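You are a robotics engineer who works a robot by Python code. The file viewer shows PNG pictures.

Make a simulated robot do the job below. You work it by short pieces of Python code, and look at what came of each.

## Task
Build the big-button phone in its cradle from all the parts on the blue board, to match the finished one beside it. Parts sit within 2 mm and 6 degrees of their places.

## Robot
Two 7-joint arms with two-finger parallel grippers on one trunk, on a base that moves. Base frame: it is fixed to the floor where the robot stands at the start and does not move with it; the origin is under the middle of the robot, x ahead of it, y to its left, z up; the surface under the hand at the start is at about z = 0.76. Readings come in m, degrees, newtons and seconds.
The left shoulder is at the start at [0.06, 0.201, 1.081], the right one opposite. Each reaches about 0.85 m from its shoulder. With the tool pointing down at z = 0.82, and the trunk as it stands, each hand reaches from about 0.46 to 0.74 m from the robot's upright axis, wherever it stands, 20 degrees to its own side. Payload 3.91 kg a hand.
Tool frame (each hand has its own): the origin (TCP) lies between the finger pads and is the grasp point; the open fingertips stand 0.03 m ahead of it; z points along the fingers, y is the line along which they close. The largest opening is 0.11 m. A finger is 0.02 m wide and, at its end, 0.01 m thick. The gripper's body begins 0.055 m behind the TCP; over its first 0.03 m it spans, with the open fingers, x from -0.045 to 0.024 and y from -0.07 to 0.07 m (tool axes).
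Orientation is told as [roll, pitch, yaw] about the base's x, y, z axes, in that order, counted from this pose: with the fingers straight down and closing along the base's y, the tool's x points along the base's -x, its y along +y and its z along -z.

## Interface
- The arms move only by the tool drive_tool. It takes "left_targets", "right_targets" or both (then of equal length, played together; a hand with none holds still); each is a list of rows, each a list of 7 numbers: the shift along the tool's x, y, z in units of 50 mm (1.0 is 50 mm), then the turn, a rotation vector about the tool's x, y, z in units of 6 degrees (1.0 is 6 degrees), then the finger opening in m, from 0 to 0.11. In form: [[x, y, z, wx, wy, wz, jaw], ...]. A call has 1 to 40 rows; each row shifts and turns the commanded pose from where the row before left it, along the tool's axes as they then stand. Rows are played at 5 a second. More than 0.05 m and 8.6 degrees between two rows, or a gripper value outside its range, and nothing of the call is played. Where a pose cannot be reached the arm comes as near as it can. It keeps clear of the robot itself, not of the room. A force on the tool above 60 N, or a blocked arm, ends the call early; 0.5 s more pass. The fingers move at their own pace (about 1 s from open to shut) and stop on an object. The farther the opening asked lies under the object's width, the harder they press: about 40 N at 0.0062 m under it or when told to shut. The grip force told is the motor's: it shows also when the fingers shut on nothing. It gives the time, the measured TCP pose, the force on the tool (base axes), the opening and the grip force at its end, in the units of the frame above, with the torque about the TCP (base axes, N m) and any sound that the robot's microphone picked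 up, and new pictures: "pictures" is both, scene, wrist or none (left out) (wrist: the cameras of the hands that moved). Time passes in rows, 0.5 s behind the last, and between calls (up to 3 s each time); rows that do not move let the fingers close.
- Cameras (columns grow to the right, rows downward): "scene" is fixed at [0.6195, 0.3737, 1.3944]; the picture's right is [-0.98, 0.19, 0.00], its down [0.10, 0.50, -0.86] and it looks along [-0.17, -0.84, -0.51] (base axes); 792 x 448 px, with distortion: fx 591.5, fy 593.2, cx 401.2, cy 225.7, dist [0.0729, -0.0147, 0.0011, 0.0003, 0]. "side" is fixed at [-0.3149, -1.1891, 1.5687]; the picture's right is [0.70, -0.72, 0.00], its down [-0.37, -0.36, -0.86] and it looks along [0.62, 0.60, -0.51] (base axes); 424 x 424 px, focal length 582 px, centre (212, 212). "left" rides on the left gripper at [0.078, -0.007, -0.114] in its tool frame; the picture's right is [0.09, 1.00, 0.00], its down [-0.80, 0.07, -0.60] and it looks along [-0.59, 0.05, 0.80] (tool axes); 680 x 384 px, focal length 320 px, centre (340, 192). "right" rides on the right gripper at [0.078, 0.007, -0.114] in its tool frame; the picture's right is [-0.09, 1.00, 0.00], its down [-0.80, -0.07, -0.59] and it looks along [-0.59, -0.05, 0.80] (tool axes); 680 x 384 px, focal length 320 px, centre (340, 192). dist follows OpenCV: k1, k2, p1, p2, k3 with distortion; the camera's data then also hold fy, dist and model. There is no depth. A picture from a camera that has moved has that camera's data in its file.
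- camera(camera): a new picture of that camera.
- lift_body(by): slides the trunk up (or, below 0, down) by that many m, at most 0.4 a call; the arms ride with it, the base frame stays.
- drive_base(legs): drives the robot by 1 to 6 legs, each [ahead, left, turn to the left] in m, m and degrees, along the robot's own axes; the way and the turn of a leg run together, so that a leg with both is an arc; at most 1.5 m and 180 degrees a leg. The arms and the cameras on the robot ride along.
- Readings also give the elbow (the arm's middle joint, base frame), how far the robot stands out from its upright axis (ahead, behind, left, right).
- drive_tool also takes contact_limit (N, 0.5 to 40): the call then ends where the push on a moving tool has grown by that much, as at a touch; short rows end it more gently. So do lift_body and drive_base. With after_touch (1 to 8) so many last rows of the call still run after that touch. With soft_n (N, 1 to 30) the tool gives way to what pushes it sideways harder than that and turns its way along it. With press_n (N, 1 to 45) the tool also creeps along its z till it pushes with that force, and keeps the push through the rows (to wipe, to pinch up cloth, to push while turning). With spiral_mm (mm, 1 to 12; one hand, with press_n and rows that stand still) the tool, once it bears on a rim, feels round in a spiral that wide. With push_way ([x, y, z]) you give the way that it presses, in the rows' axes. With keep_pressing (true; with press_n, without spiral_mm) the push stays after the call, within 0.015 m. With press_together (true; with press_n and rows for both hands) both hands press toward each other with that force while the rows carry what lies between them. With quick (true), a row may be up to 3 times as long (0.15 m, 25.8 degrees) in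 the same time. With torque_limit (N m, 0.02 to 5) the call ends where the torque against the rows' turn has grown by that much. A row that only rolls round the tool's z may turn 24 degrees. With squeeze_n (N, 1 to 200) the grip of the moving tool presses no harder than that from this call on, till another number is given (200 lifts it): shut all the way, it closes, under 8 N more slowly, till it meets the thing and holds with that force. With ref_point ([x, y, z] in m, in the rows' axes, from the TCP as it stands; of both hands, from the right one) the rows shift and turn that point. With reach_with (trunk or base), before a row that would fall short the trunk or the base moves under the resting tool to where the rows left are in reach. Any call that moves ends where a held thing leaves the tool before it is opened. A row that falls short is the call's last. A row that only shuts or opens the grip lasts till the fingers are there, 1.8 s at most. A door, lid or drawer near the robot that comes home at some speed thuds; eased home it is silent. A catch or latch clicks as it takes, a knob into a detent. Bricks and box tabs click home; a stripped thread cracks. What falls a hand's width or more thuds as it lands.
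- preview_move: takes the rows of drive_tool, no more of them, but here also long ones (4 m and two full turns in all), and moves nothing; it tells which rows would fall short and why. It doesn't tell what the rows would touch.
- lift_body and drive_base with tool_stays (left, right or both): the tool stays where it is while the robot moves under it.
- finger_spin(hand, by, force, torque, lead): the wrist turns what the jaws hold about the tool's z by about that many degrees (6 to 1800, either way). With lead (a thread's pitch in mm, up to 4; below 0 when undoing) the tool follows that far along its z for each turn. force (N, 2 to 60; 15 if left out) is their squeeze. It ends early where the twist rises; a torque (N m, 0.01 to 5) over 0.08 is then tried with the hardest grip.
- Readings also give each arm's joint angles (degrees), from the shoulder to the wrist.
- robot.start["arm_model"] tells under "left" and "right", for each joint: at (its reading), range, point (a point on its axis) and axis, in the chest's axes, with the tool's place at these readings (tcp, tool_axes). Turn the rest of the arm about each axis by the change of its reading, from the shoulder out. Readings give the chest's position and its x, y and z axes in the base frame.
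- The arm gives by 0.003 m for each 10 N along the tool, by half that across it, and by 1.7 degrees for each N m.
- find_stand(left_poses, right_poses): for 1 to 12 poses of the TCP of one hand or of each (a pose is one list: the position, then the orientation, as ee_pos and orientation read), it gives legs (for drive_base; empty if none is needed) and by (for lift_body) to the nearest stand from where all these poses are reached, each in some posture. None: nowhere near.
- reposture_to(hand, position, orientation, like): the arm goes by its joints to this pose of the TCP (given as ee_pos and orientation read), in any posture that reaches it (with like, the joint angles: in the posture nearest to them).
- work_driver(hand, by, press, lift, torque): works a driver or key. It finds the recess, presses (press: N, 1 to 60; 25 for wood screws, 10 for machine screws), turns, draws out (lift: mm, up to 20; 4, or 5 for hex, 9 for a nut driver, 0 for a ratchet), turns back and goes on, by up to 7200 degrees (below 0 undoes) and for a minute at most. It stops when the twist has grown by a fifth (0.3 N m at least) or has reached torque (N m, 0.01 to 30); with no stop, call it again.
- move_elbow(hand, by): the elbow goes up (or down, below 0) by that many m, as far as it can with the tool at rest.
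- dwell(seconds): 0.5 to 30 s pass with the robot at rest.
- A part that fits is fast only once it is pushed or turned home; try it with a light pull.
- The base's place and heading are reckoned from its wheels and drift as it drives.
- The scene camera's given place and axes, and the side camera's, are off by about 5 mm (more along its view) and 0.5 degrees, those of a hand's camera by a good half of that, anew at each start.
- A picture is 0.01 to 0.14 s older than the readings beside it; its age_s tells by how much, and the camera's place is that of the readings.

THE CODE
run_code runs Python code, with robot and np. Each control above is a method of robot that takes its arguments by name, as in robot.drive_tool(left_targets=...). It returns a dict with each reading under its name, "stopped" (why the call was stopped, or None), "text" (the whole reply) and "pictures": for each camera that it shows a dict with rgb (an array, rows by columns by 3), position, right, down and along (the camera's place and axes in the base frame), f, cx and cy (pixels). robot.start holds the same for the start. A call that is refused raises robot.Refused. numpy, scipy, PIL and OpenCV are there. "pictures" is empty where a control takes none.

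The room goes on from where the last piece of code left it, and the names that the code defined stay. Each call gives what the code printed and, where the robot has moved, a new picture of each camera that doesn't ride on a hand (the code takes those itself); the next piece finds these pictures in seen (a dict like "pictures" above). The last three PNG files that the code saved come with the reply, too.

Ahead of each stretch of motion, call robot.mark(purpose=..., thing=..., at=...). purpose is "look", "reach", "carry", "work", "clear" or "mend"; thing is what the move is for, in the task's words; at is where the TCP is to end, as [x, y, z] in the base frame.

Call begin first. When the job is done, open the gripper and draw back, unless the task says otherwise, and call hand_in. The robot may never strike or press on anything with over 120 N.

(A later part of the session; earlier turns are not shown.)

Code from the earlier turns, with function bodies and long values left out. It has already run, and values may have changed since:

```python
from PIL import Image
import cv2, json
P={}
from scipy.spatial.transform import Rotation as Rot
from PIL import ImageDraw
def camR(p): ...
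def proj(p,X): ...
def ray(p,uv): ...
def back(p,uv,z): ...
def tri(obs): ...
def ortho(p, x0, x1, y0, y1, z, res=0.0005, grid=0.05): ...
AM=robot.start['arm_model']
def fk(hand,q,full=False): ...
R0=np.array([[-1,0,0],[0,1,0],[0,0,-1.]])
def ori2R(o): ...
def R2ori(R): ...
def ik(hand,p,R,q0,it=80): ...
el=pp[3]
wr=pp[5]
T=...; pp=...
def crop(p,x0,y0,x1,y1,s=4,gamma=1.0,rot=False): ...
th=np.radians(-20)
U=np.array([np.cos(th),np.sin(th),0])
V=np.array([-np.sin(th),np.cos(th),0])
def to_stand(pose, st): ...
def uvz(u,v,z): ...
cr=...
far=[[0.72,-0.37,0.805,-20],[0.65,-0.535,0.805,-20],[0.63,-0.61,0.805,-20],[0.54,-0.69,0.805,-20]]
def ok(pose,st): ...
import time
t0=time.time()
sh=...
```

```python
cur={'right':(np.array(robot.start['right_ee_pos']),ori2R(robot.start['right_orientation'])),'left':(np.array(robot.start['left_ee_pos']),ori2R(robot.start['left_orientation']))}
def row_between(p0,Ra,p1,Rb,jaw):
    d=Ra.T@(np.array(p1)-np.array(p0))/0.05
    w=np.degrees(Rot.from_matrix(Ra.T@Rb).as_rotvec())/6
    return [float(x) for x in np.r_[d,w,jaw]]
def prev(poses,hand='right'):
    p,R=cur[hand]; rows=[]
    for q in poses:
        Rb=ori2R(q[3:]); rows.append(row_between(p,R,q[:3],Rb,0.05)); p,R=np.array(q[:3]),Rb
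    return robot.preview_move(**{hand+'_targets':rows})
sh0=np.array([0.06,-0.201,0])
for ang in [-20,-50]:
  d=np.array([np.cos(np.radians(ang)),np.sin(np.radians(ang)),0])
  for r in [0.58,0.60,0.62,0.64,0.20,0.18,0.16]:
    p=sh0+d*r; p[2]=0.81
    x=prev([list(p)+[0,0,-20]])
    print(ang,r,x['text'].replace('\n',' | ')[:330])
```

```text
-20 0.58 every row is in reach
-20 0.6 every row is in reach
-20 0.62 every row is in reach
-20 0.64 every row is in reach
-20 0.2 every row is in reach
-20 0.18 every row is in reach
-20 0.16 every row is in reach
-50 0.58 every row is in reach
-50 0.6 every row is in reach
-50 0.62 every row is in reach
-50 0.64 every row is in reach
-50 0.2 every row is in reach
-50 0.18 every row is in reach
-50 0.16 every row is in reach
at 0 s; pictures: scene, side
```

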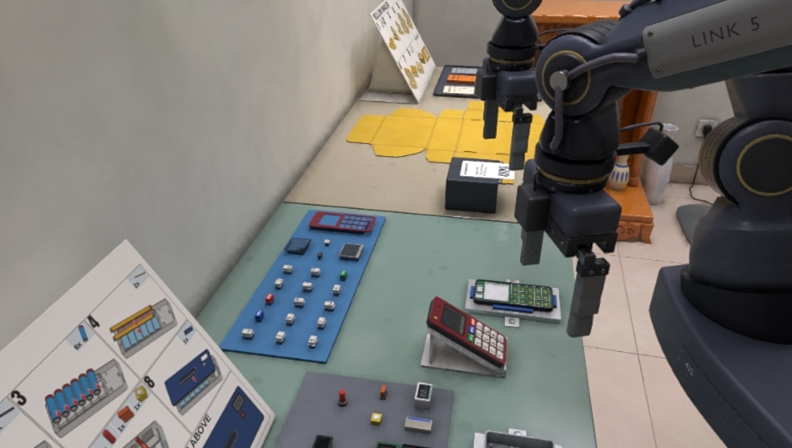

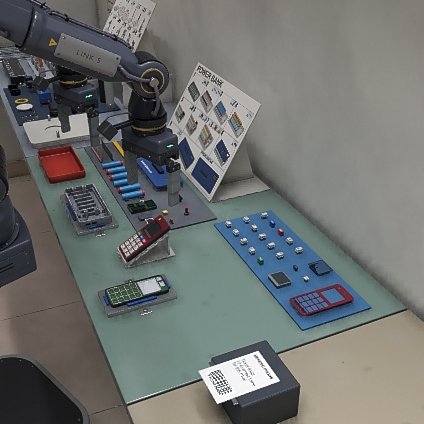

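```python
for ang in [-20,-50,-80]:
  d=np.array([np.cos(np.radians(ang)),np.sin(np.radians(ang)),0])
  for r in [0.65,0.66,0.68,0.15,0.13,0.11]:
    p=sh0+d*r; p[2]=0.81
    x=prev([list(p)+[0,0,-20]])
    print(ang,r,x['text'].replace('\n',' | ')[:400])
print(x.keys())
```

```text
-20 0.65 every row is in reach
-20 0.66 right hand would fall short: row 1 (row 1: joint 4 at its end (1 is at the shoulder); short by 0.013 m and 1.0 degrees; no clear posture reaches the last pose from here; it does with the base 0.1 m ahead and 0.0 to the left; it does with the tool turned by [13.0, -27.0, 0.0] degrees about the base axes; with reach_with the robot looks for a place from which the rows are in reach)
-20 0.68 right hand would fall short: row 1 (row 1: joint 4 at its end (1 is at the shoulder); short by 0.036 m and 2.0 degrees; no clear posture reaches the last pose from here; it does with the base 0.1 m ahead and 0.0 to the left; it does with the tool turned by [-10.0, -28.0, 0.0] degrees about the base axes; with reach_with the robot looks for a place from which the rows are in reach)
-20 0.15 right hand would fall short: row 1 (row 1: the arm would meet the robot's body; short by 0.011 m and 1.0 degrees; the last pose is in reach with the trunk moved by -0.2 m; with reach_with the robot looks for a place from which the rows are in reach)
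-20 0.13 right hand would fall short: row 1 (row 1: joint 4 at its end (1 is at the shoulder); short by 0.042 m and 3.0 degrees; the last pose is in reach with the trunk moved by -0.25 m; with reach_with the robot looks for a place from which the rows are in reach)
-20 0.11 right hand would fall short: row 1 (row 1: joint 4 at its end (1 is at the shoulder); short by 0.074 m and 5.0 degrees; the last pose is in reach with the trunk moved by -0.25 m; with reach_with the robot looks for a place from which the rows are in reach)
-50 0.65 every row is in reach
-50 0.66 right hand would fall short: row 1 (row 1: joint 4 at its end (1 is at the shoulder); short by 0.011 m and 1.0 degrees; no clear posture reaches the last pose from here; it does with the base 0.1 m ahead and 0.0 to the left; it does with the tool turned by [-10.0, -28.0, 0.0] degrees about the base axes; with reach_with the robot looks for a place from which the rows are in reach)
-50 0.68 right hand would fall short: row 1 (row 1: joint 4 at its end (1 is at the shoulder); short by 0.035 m and 2.0 degrees; no clear posture reaches the last pose from here; it does with the base 0.071 m ahead and -0.071 to the left; it does with the tool turned by [-10.0, -28.0, 0.0] degrees about the base axes; with reach_with the robot looks for a place from which the rows are in reach)
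-50 0.15 every row is in reach
-50 0.13 right hand would fall short: row 1 (row 1: joint 4 at its end (1 is at the shoulder); short by 0.035 m and 2.0 degrees; the last pose is in reach with the trunk moved by 0.05 m; with reach_with the robot looks for a place from which the rows are in reach)
-50 0.11 right hand would fall short: row 1 (row 1: joint 4 at its end (1 is at the shoulder); short by 0.07 m and 4.0 degrees; the last pose is in reach with the trunk moved by -0.25 m; with reach_with the robot looks for a place from which the rows are in reach)
-80 0.65 every row is in reach
-80 0.66 right hand would fall short: row 1 (row 1: joint 4 at its end (1 is at the shoulder); short by 0.013 m and 1.0 degrees; no clear posture reaches the last pose from here; it does with the base 0.0 m ahead and -0.1 to the left; it does with the tool turned by [-28.0, 10.0, 0.0] degrees about the base axes; with reach_with the robot looks for a place from which the rows are in reach)
-80 0.68 right hand would fall short: row 1 (row 1: joint 4 at its end (1 is at the shoulder); short by 0.038 m and 1.0 degrees; no clear posture reaches the last pose from here; it does with the base 0.0 m ahead and -0.1 to the left; it does with the tool turned by [-28.0, 10.0, 0.0] degrees about the base axes; with reach_with the robot looks for a place from which the rows are in reach)
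-80 0.15 every row is in reach
-80 0.13 right hand would fall short: row 1 (row 1: joint 4 at its end (1 is at the shoulder); short by 0.05 m and 3.0 degrees; the last pose is in reach with the trunk moved by 0.05 m; with reach_with the robot looks for a place from which the rows are in reach)
-80 0.11 right hand would fall short: row 1 (row 1: joint 4 at its end (1 is at the shoulder); short by 0.087 m and 5.0 degrees; the last pose is in reach with the trunk moved by 0.05 m; with reach_with the robot looks for a place from which the rows are in reach)
dict_keys(['stopped', 'text', 'right hand would fall short', 'pictures'])
at 0 s; pictures: scene, side
```

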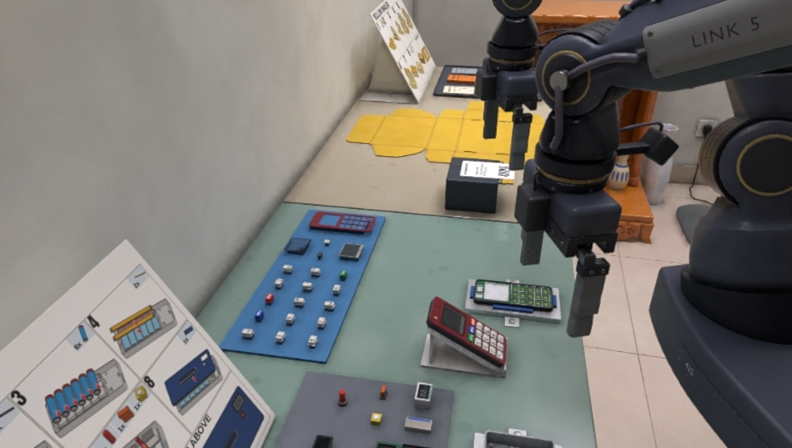

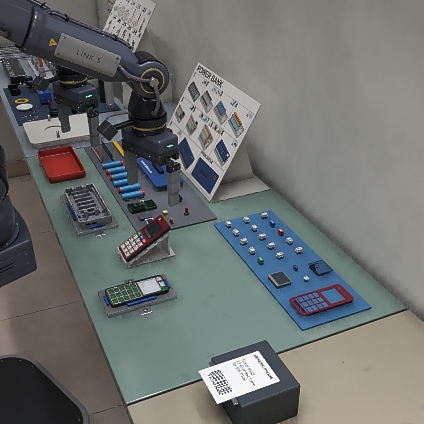

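```python
print(tri([(P['scene'],(650,310)),(P['side'],(36.3,269.5))]))
print(tri([(P['scene'],(661.7,267.7)),(P['side'],(30.5,236))]))
def tour(st,yc,yb):
    L=[uvz(0.39,-0.268,0.90)+[-20],uvz(0.33,-0.25,0.86)+[yc],uvz(0.33,-0.25,0.82)+[yc],uvz(0.33,-0.25,0.86)+[yc],
       [0.65,-0.535,0.85,yb],[0.65,-0.535,0.80,yb],[0.72,-0.37,0.85,yb],[0.72,-0.37,0.80,yb]]
    return prev([to_stand(p,st) for p in L])['text'][:150]
for st in [(0.08,0.05,0,0),(0.055,0.03,10,0),(0.035,0.0,20,0)]:
    sh=Rot.from_euler('z',st[2]+20,degrees=True).apply([0.06,-0.2,0])[:2]+np.array(st[:2])
    print(st,sh.round(3))
    for yc,yb in [(-20,-20),(70,-20),(-110,-20),(-20,70),(-20,-110),(70,-100),(-110,60),(70,160),(-110,-199)]:
        print('  ',yc,yb,tour(st,yc,yb))
```

```text
(array([ 0.13412008, -0.23345092,  0.83980781]), [array([-3.6, -0.3]), array([-2.4,  0. ])])
(array([ 0.13835719, -0.22745768,  0.91913718]), [array([-3.7, -0.2]), array([-2.4, -0.1])])
(0.08, 0.05, 0, 0) [ 0.205 -0.117]
   -20 -20 every row is in reach
   70 -20 every row is in reach
   -110 -20 every row is in reach
   -20 70 every row is in reach
   -20 -110 every row is in reach
   70 -100 every row is in reach
   -110 60 every row is in reach
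   70 160 every row is in reach
   -110 -199 every row is in reach
(0.055, 0.03, 10, 0) [ 0.207 -0.113]
   -20 -20 every row is in reach
   70 -20 every row is in reach
   -110 -20 every row is in reach
   -20 70 every row is in reach
   -20 -110 every row is in reach
   70 -100 every row is in reach
   -110 60 every row is in reach
   70 160 every row is in reach
   -110 -199 every row is in reach
(0.035, 0.0, 20, 0) [ 0.21  -0.115]
   -20 -20 every row is in reach
   70 -20 every row is in reach
   -110 -20 every row is in reach
   -20 70 every row is in reach
   -20 -110 every row is in reach
   70 -100 every row is in reach
   -110 60 every row is in reach
   70 160 right hand would fall short: row 5, 6 (row 5: joint 7 at its end (1 is at the shoulder); short by 0.004 m and 1.0 degrees; another posture of the arm 
   -110 -199 every row is in reach
at 0 s; pictures: scene, side
```

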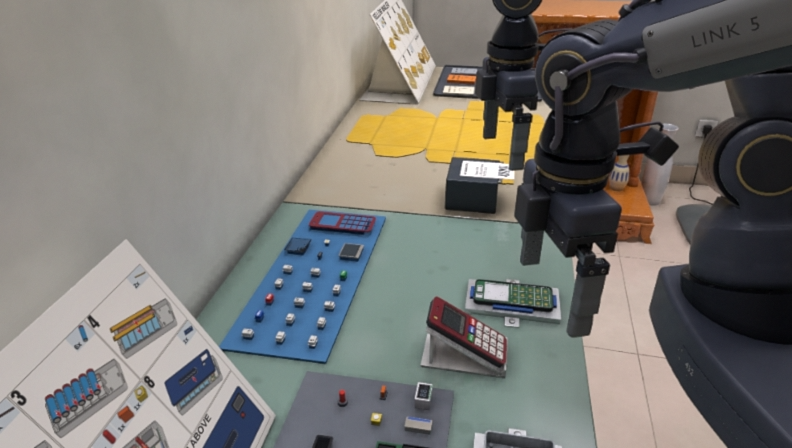

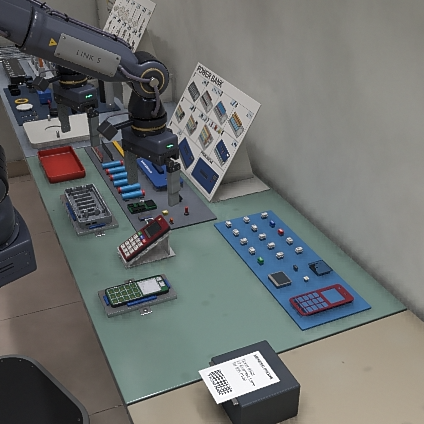

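```python
P0=dict(P)
robot.mark(purpose='reach',thing='parts on the blue board',at=[0.435,-0.346,1.05])
r=robot.drive_base(legs=[[0.063,0.004,10]])
print(r['text'])
def snap(c='right'):
    return robot.camera(camera=c)['pictures'][c]
pr=snap(); pl=snap('left')
Image.fromarray(pr['rgb']).rotate(180).resize((1360,768),Image.BICUBIC).save('r.png')
```

```text
clock: 1.4
left_ee_pos: [0.441, -0.0011, 1.0421]
left_orientation: [0.1, 0.3, 10.1]
left_contact_force: [0.1, 0.6, 0.1]
left_torque: [0.01, 0.0, 0.02]
left_width: 0.11
left_grip_force: 0.1
left_joint angles: [-45.6, 37.8, 0.1, 93.2, -15.4, 64.6, 54.3]
left_elbow: [0.2375, 0.1954, 1.3852]
right_ee_pos: [0.437, -0.3443, 1.0509]
right_orientation: [0.1, 0.1, 10.1]
right_contact_force: [0.4, 1.3, 0.0]
right_torque: [0.01, 0.02, 0.0]
right_width: 0.1099
right_grip_force: 0.0
right_joint angles: [26.2, -2.5, -3.2, 111.1, -19.8, 62.7, -21.6]
right_elbow: [0.1597, -0.2863, 1.4011]
trunk travel left (down, up): [-0.525, 0.065]
robot x, y, heading: [0.0624, 0.0074, 10.2]
stands out: [0.424, 0.287, 0.298, 0.484]
chest position: [0.0636, 0.0093, 1.0803]
chest axes: [[0.9846, 0.1749, -0.0017], [-0.1749, 0.9846, 0.0011], [0.0018, -0.0008, 1.0]]
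at 1 s; pictures: scene, side, r.png
```

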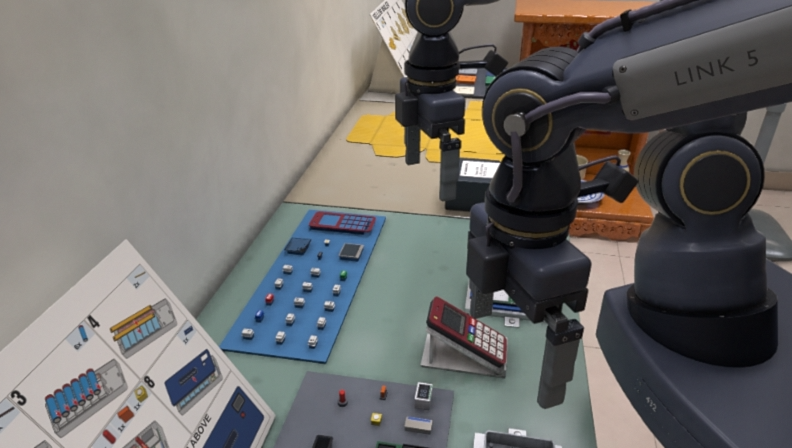

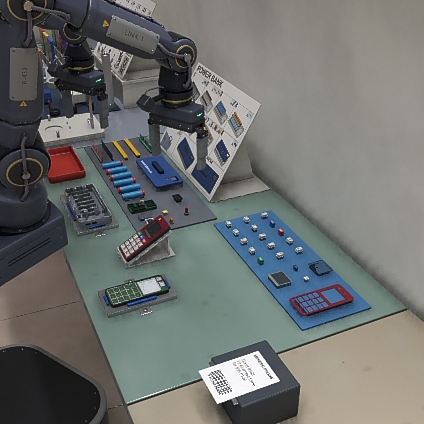

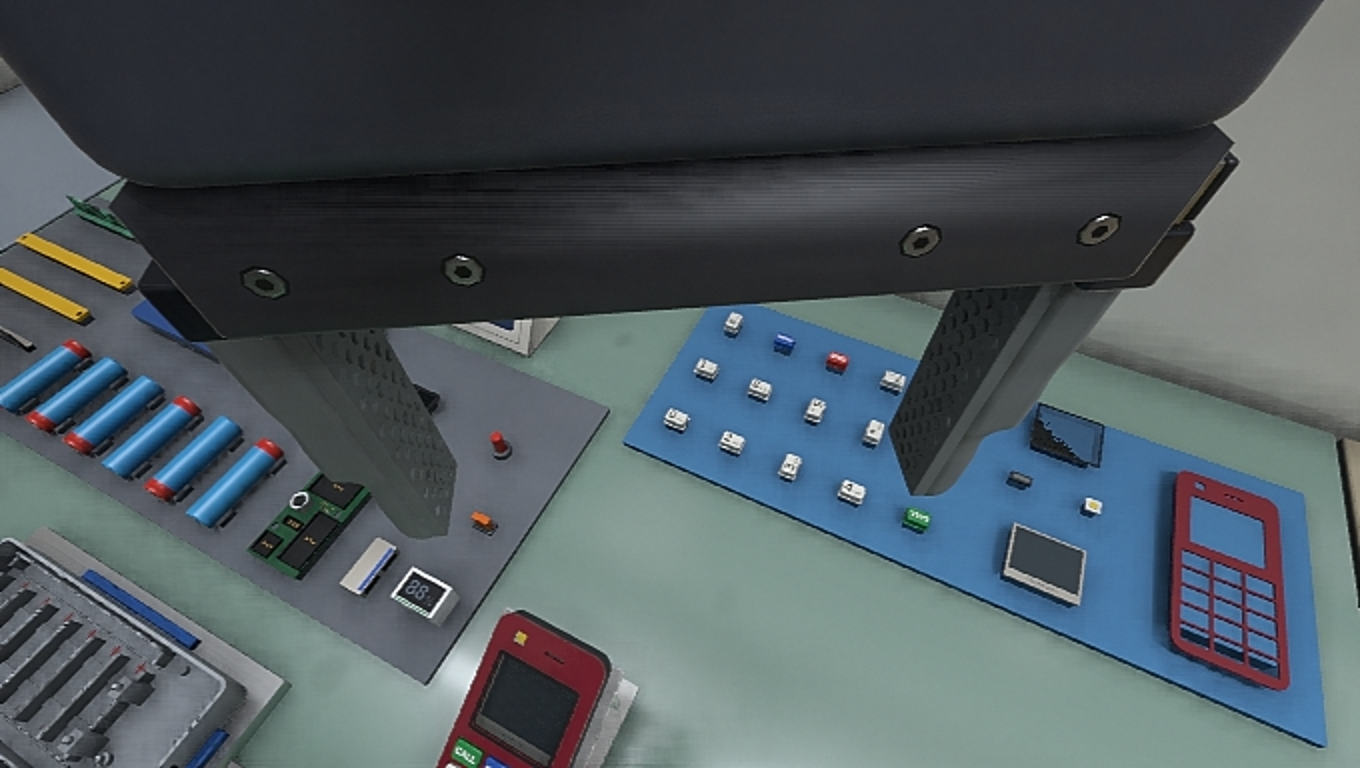

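```python
S={'right':dict(p=np.array(r['right_ee_pos']),R=ori2R(r['right_orientation']),jaw=0.11),
   'left':dict(p=np.array(r['left_ee_pos']),R=ori2R(r['left_orientation']),jaw=0.11)}
last=r
LOG=[]
def Ryaw(y): return ori2R([0,0,y])
def yaw_of(R): return R2ori(R)[2]
def mkrows(hand,poses):
    p,R=S[hand]['p'].copy(),S[hand]['R'].copy(); rows=[]
    for q,Rq,j in poses:
        rows.append(row_between(p,R,q,Rq,j)); p,R=np.array(q,float),Rq
    return rows
def seg(p0,Ra,j0,p1,Rb,j1,step=0.04,astep=8.0,n=None,ease=True,turn=None):
    p0=np.array(p0,float);p1=np.array(p1,float)
    w=Rot.from_matrix(Rb@Ra.T).as_rotvec() if turn is None else np.array([0,0,np.radians(turn)])
    k=1.45 if ease else 1.0
    if n is None: n=int(max(1,np.ceil(k*np.linalg.norm(p1-p0)/step),np.ceil(k*np.degrees(np.linalg.norm(w))/astep)))
    out=[]
    for i in range(1,n+1):
        t=i/n; s=(0.85*(3*t*t-2*t**3)+0.15*t) if ease else t
        out.append((p0+(p1-p0)*s,Rot.from_rotvec(w*s).as_matrix()@Ra if i<n else Rb,j0+(j1-j0)*min(1,t*1.5)))
    return out
def brief(r,hand='right'):
    p=np.array(r[hand+'_ee_pos'])
    ex=[l for l in r['text'].split('\n') if not l.startswith(('left_','right_','clock','trunk','robot x','stands','chest'))]
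    print('t',r['clock'],'pos',p,'err mm',((p-S[hand]['p'])*1000).round(1),'ori',r[hand+'_orientation'],'F',r[hand+'_contact_force'],'w',r[hand+'_width'],'g',r[hand+'_grip_force'],'| stop:',r['stopped'],ex if ex else '')
def play(poses,hand='right',quiet=False,**kw):
    global last
    rows=mkrows(hand,poses)
    assert len(rows)<=40,len(rows)
    r=robot.drive_tool(**{hand+'_targets':rows},**kw); last=r
    S[hand].update(p=np.array(poses[-1][0],float),R=poses[-1][1],jaw=poses[-1][2])
    if not quiet: brief(r,hand)
    if r['stopped']:
        S[hand].update(p=np.array(r[hand+'_ee_pos']),R=ori2R(r[hand+'_orientation']))
    return r
def go(p,R,jaw=None,hand='right',step=0.045,astep=8.4,n=None,hold=0,**kw):
    s=S[hand]; jaw=s['jaw'] if jaw is None else jaw
    poses=seg(s['p'],s['R'],s['jaw'],p,R,jaw,step,astep,n)
    poses+= [poses[-1]]*hold
    return play(poses,hand,**kw)
IM=[]
def shot(hand='right',tag=''):
    p=snap(hand); p=dict(p); p['tcp']=np.array(last[hand+'_ee_pos']); p['ori']=np.array(last[hand+'_orientation']); p['w']=last[hand+'_width']; p['tag']=tag; p['hand']=hand
    IM.append(p); return p
def show(p,name='r.png',s=2,box=None,gamma=1.0):
    if box is None: box=(0,0,680,260)
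    crop(p,*box,s=s,gamma=gamma,rot=True).save(name)
tgt=uvz(0.375,-0.262,0.865)
robot.mark(purpose='look',thing='phone base in its cradle and the finished phone',at=[float(x) for x in tgt])
r=go(tgt,Ryaw(-20),0.09)
p=shot(tag='cradle0'); show(p)
show(p,'r2.png',6,(230,0,450,240))
print(r['right_joint angles'],r['chest position'])
```

```text
t 4.2 pos [ 0.2616 -0.3739  0.8653] err mm [-1.2  0.6  0.3] ori [-0.1, 0.2, -20.2] F [0.2, 0.6, 0.1] w 0.09 g 0.1 | stop: None ["right joints allow a turn about the tool's z of: [280.0, -190.0]"]
[51.6, 10.1, -21.0, 140.4, -13.3, 11.4, -28.9] [0.0637, 0.0073, 1.0814]
at 4 s; pictures: scene, side, r.png, r2.png
```

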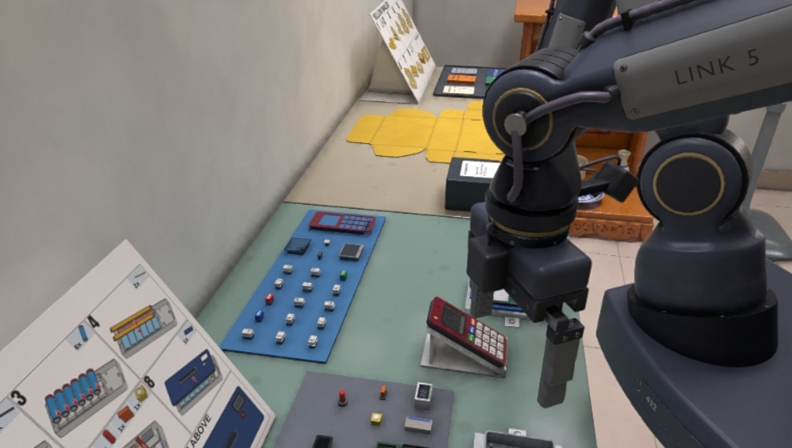

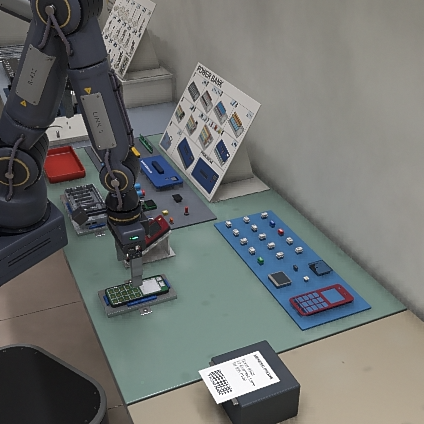

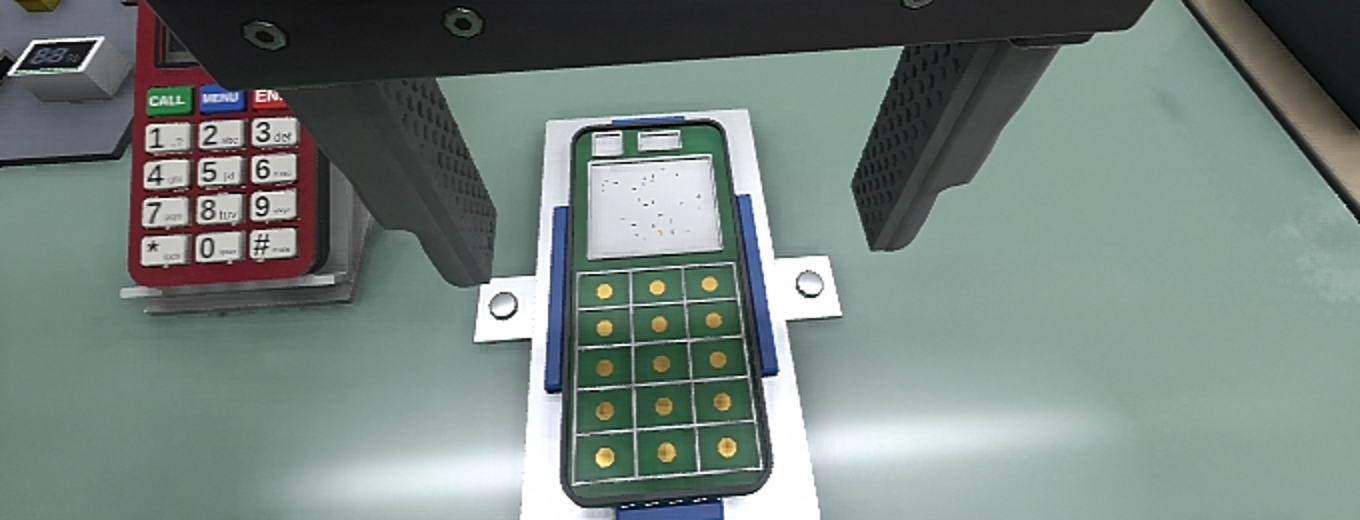

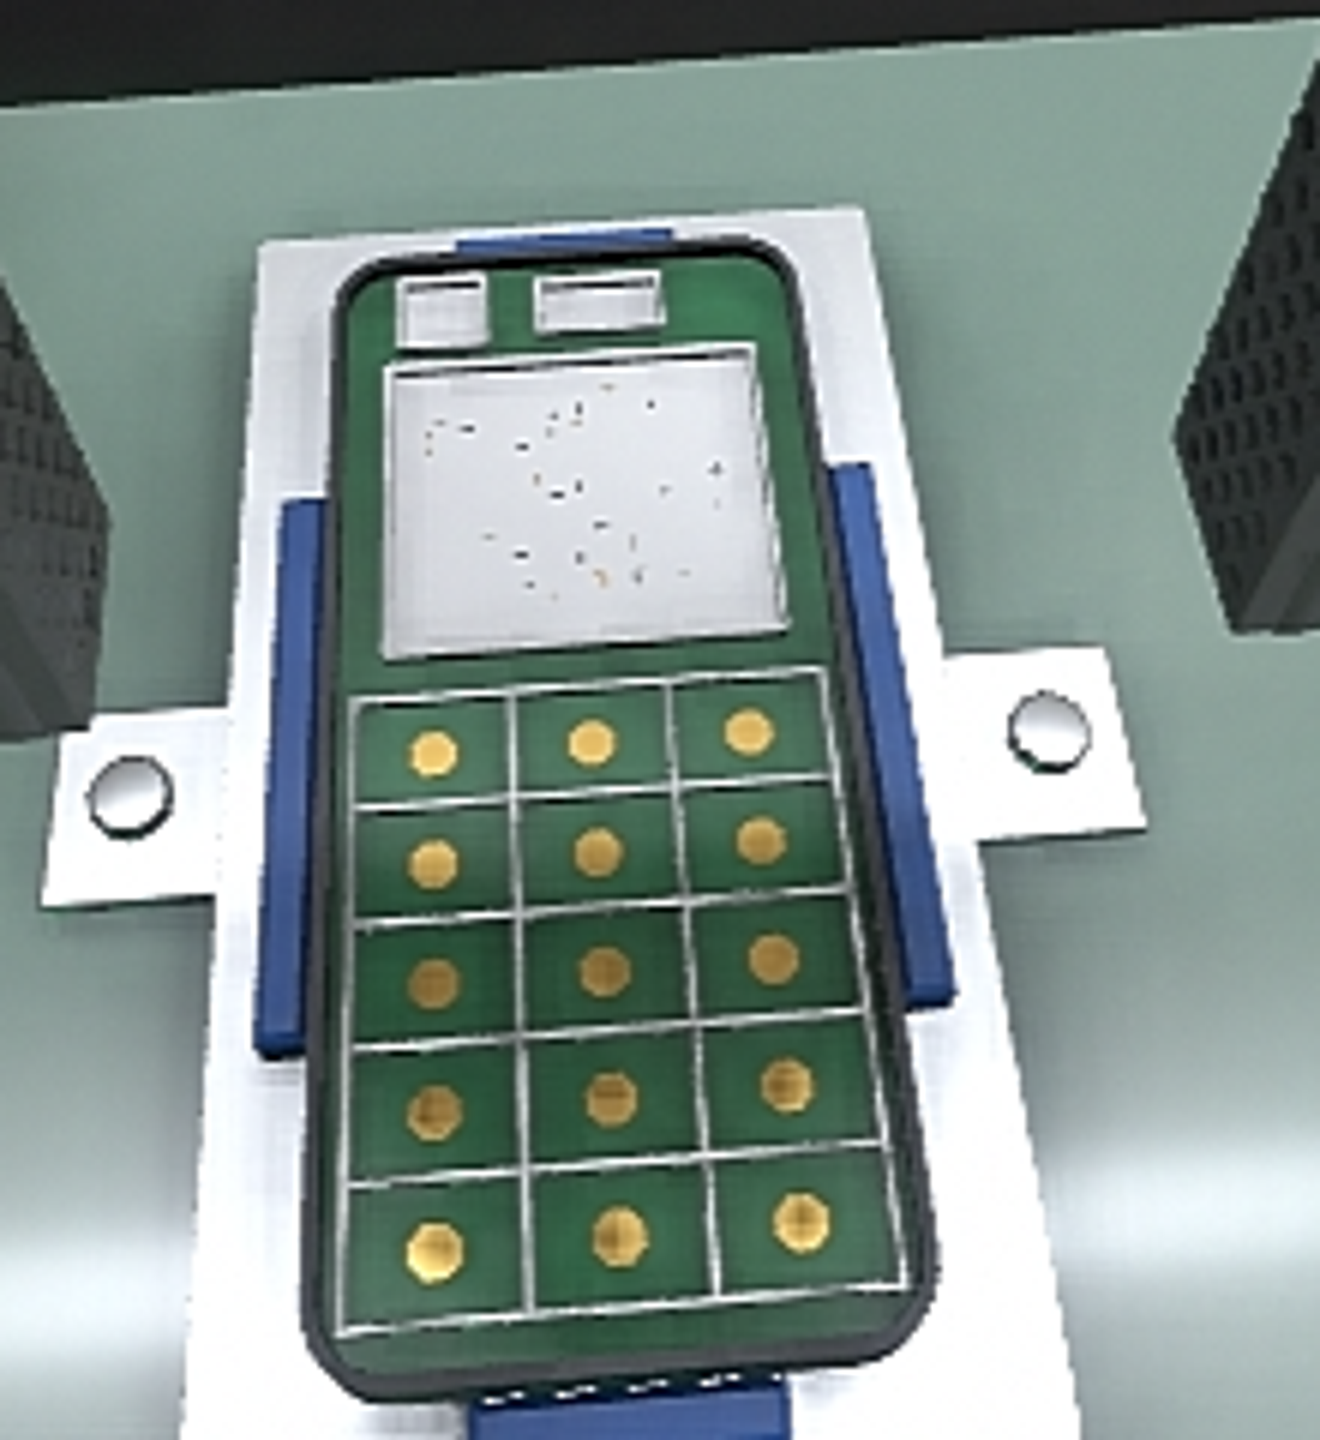

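```python
def shotN(hand='right',tag='',n=4):
    p=shot(hand,tag); acc=p['rgb'].astype(float)
    for i in range(n-1): acc+=snap(hand)['rgb']
    p['rgb']=np.clip(acc/n+0.5,0,255).astype(np.uint8); return p
pc=shotN(tag='cradle0'); IM.pop(-2)
def orthoUV(p,u0,u1,v0,v1,z,res=0.0002,grid=0.01,gamma=1.0,lab=True):
    us=np.arange(u1,u0,-res)-res/2; vs=np.arange(v1,v0,-res)-res/2
    A,B=np.meshgrid(us,vs,indexing='ij')
    X=A[...,None]*U+B[...,None]*V; X[...,2]=z
    uv=proj(p,X).astype(np.float32)
    a=cv2.remap(p['rgb'],uv[...,0]-0.5,uv[...,1]-0.5,cv2.INTER_CUBIC)
    if gamma!=1: a=(255*(a/255.)**gamma).astype(np.uint8)
    im=Image.fromarray(a); d=ImageDraw.Draw(im)
    if grid:
        for x in np.arange(np.ceil(u0/grid)*grid,u1,grid):
            r_=(u1-x)/res; d.line([(0,r_),(8,r_)],fill=(255,255,0)); d.text((10,r_-5),f'{x*1000:.0f}',fill=(255,255,0))
            for y in np.arange(np.ceil(v0/grid)*grid,v1,grid):
                c=(v1-y)/res; d.line([(c-2,r_),(c+2,r_)],fill=(255,0,255)); d.line([(c,r_-2),(c,r_+2)],fill=(255,0,255))
        for y in np.arange(np.ceil(v0/grid)*grid,v1,grid):
            c=(v1-y)/res; d.line([(c,0),(c,8)],fill=(255,255,0)); d.text((c-12,10),f'{y*1000:.0f}',fill=(255,255,0))
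    return im
tgt=uvz(0.742,-0.315,0.865)
robot.mark(purpose='reach',thing='earpiece on the blue board',at=[float(x) for x in tgt])
r=go(tgt,Ryaw(-20),0.03)
pb=shotN(tag='board0'); show(pb)
show(pb,'r2.png',5,(380,0,680,240))
show(pb,'r3.png',5,(100,0,420,240))
print(r['right_joint angles'],r['chest position'])
```

```text
t 6.9 pos [ 0.5889 -0.55    0.8668] err mm [-0.6 -0.2  1.8] ori [0.0, 0.1, -20.2] F [-0.5, -0.3, -0.4] w 0.0298 g 0.1 | stop: None ["right joints allow a turn about the tool's z of: [210.0, -170.0]"]
[43.1, 47.8, -12.7, 58.7, -3.7, 58.6, -18.8] [0.0652, 0.0067, 1.0807]
at 7 s; pictures: scene, side, r.png, r2.png, r3.png
```

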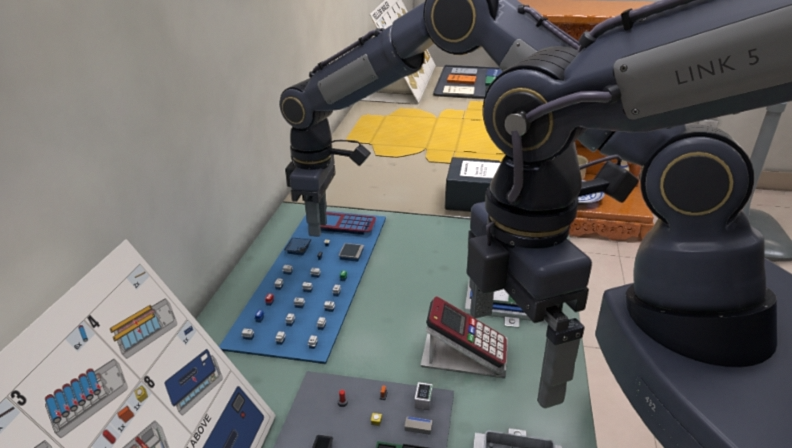

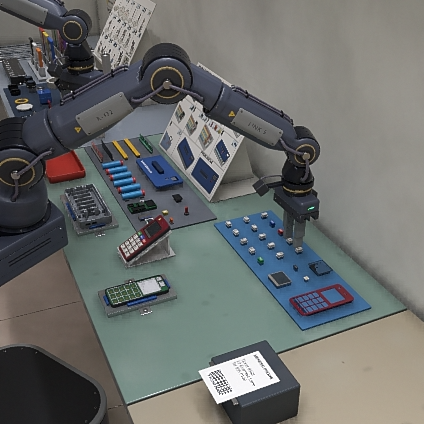

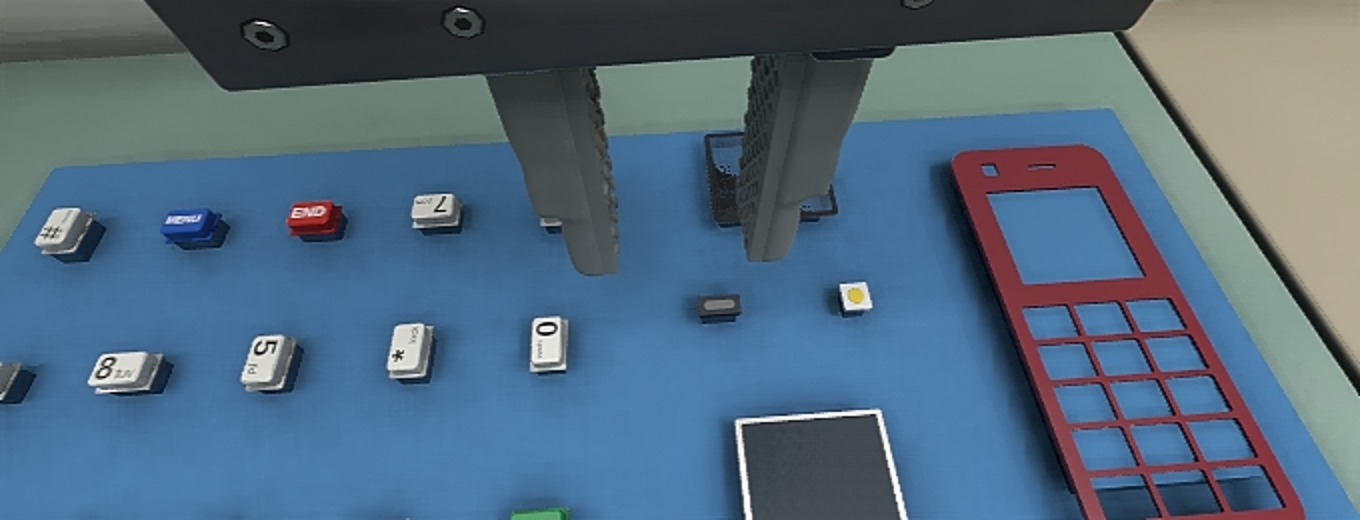

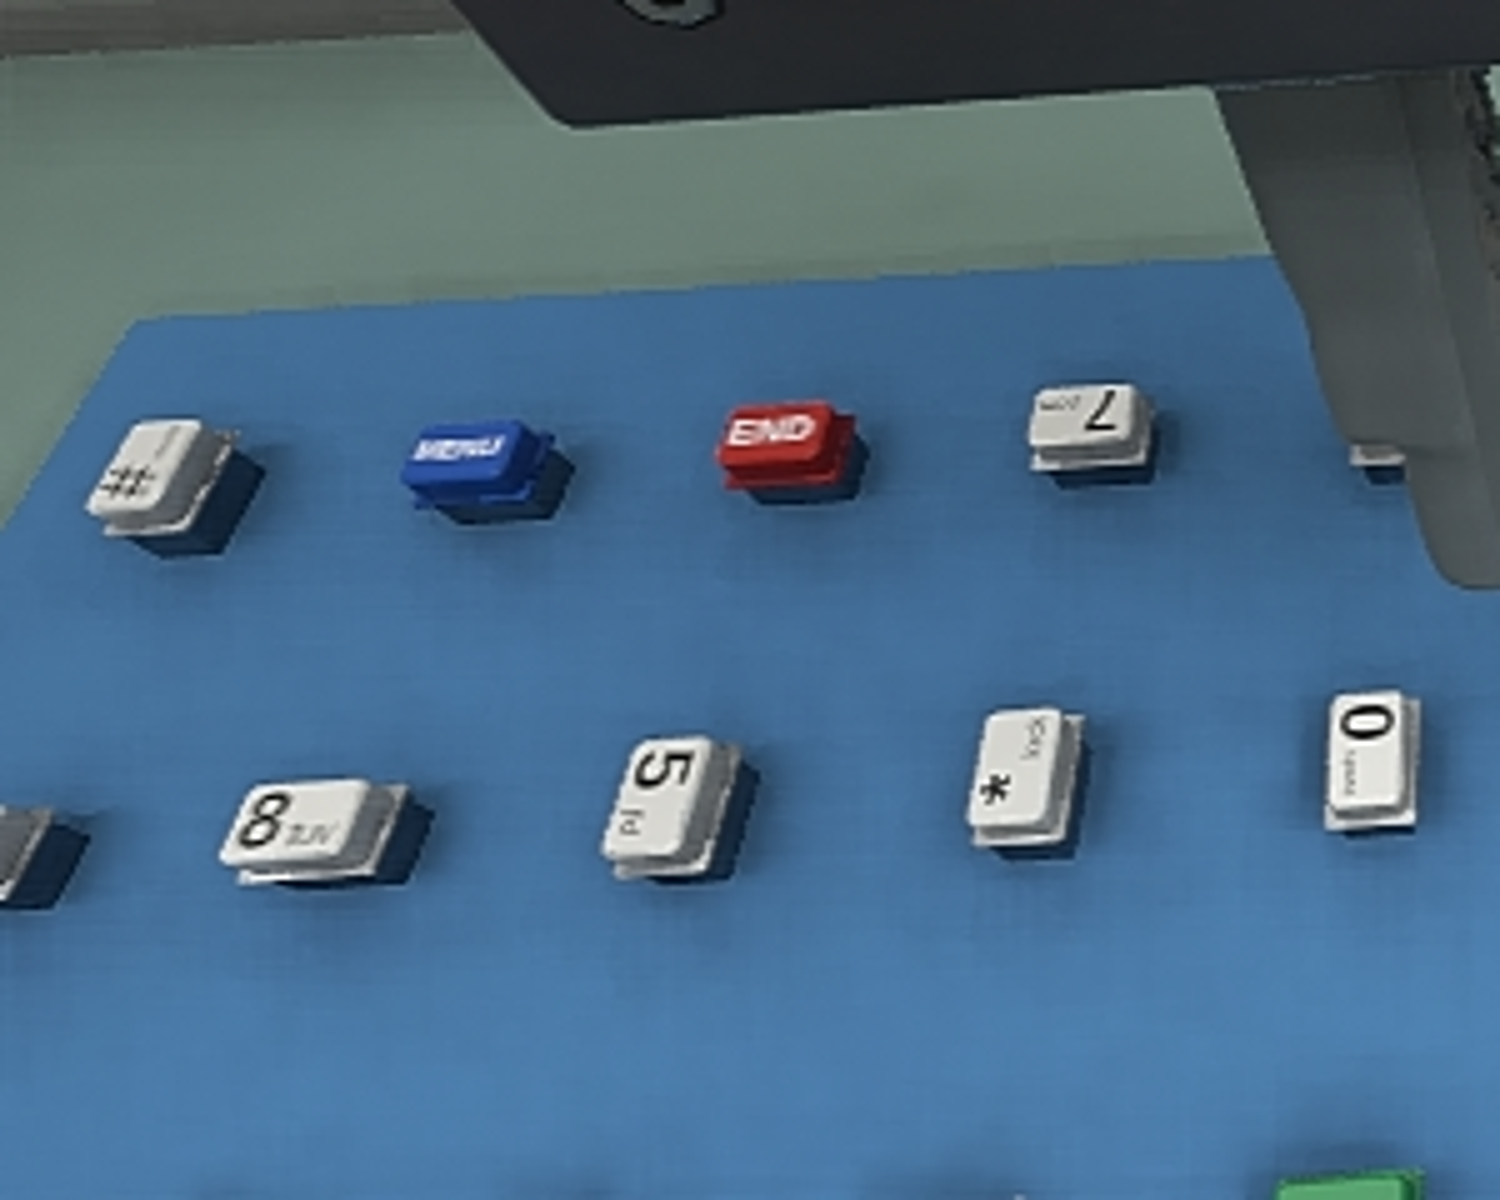

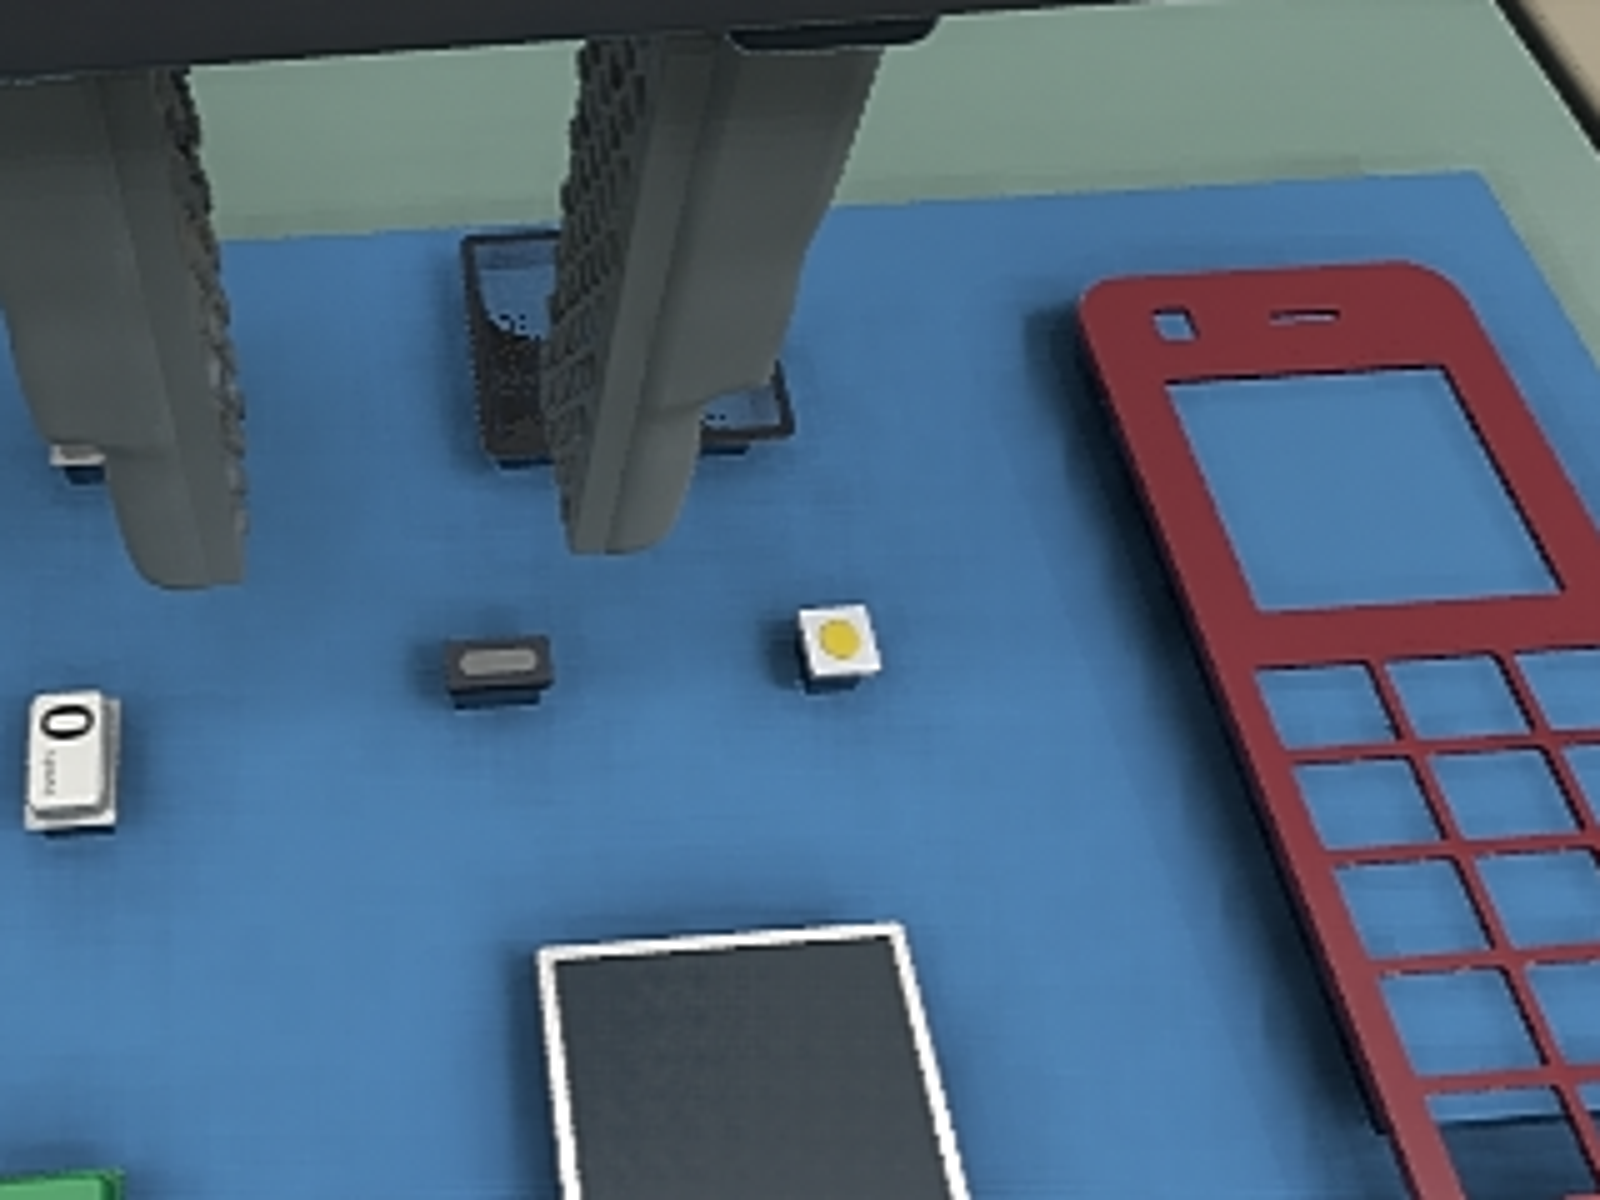

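```python
for p in IM:
    R=ori2R(p['ori']); print(p['tag'],R.T@(p['position']-p['tcp']),(camR(p)@R).round(4).tolist(),p['f'])
print(last['text'])
a=orthoUV(pb,0.68,0.83,-0.50,-0.28,0.775,res=0.00016); a.save('a.png')
b=orthoUV(pr,0.66,0.83,-0.50,-0.07,0.775,res=0.0003); b.save('b.png')
c=orthoUV(pc,0.31,0.47,-0.32,-0.21,0.78,res=0.000125); c.save('c.png')
```

```text
cradle0 [ 0.07739273  0.00546286 -0.11494026] [[-0.088, 0.9961, -0.0029], [-0.8003, -0.0725, -0.5952], [-0.5931, -0.0501, 0.8036]] 319.8
board0 [ 0.07901202  0.00627171 -0.11386227] [[-0.0874, 0.9962, -0.0031], [-0.8004, -0.072, -0.5951], [-0.5931, -0.0496, 0.8036]] 319.8
clock: 6.9
left_ee_pos: [0.44, 0.0, 1.0438]
left_orientation: [0.1, 0.2, 10.1]
left_contact_force: [0.3, 0.3, -0.3]
left_torque: [0.02, 0.03, -0.04]
left_width: 0.11
left_grip_force: 0.1
left_joint angles: [-45.7, 37.5, 0.1, 93.5, -15.4, 64.5, 54.4]
left_elbow: [0.239, 0.198, 1.3872]
right_ee_pos: [0.5889, -0.55, 0.8668]
right_orientation: [0.0, 0.1, -20.2]
right_contact_force: [-0.5, -0.3, -0.4]
right_torque: [0.02, -0.02, -0.02]
right_width: 0.0298
right_grip_force: 0.1
right_joint angles: [43.1, 47.8, -12.7, 58.7, -3.7, 58.6, -18.8]
right_elbow: [0.3786, -0.3829, 1.2348]
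right joints allow a turn about the tool's z of: [210.0, -170.0]
trunk travel left (down, up): [-0.525, 0.065]
robot x, y, heading: [0.0623, 0.0074, 10.2]
stands out: [0.474, 0.287, 0.297, 0.703]
chest position: [0.0652, 0.0067, 1.0807]
chest axes: [[0.9847, 0.1745, -0.0018], [-0.1745, 0.9847, 0.0018], [0.0021, -0.0014, 1.0]]
at 7 s; pictures: a.png, b.png, c.png
```

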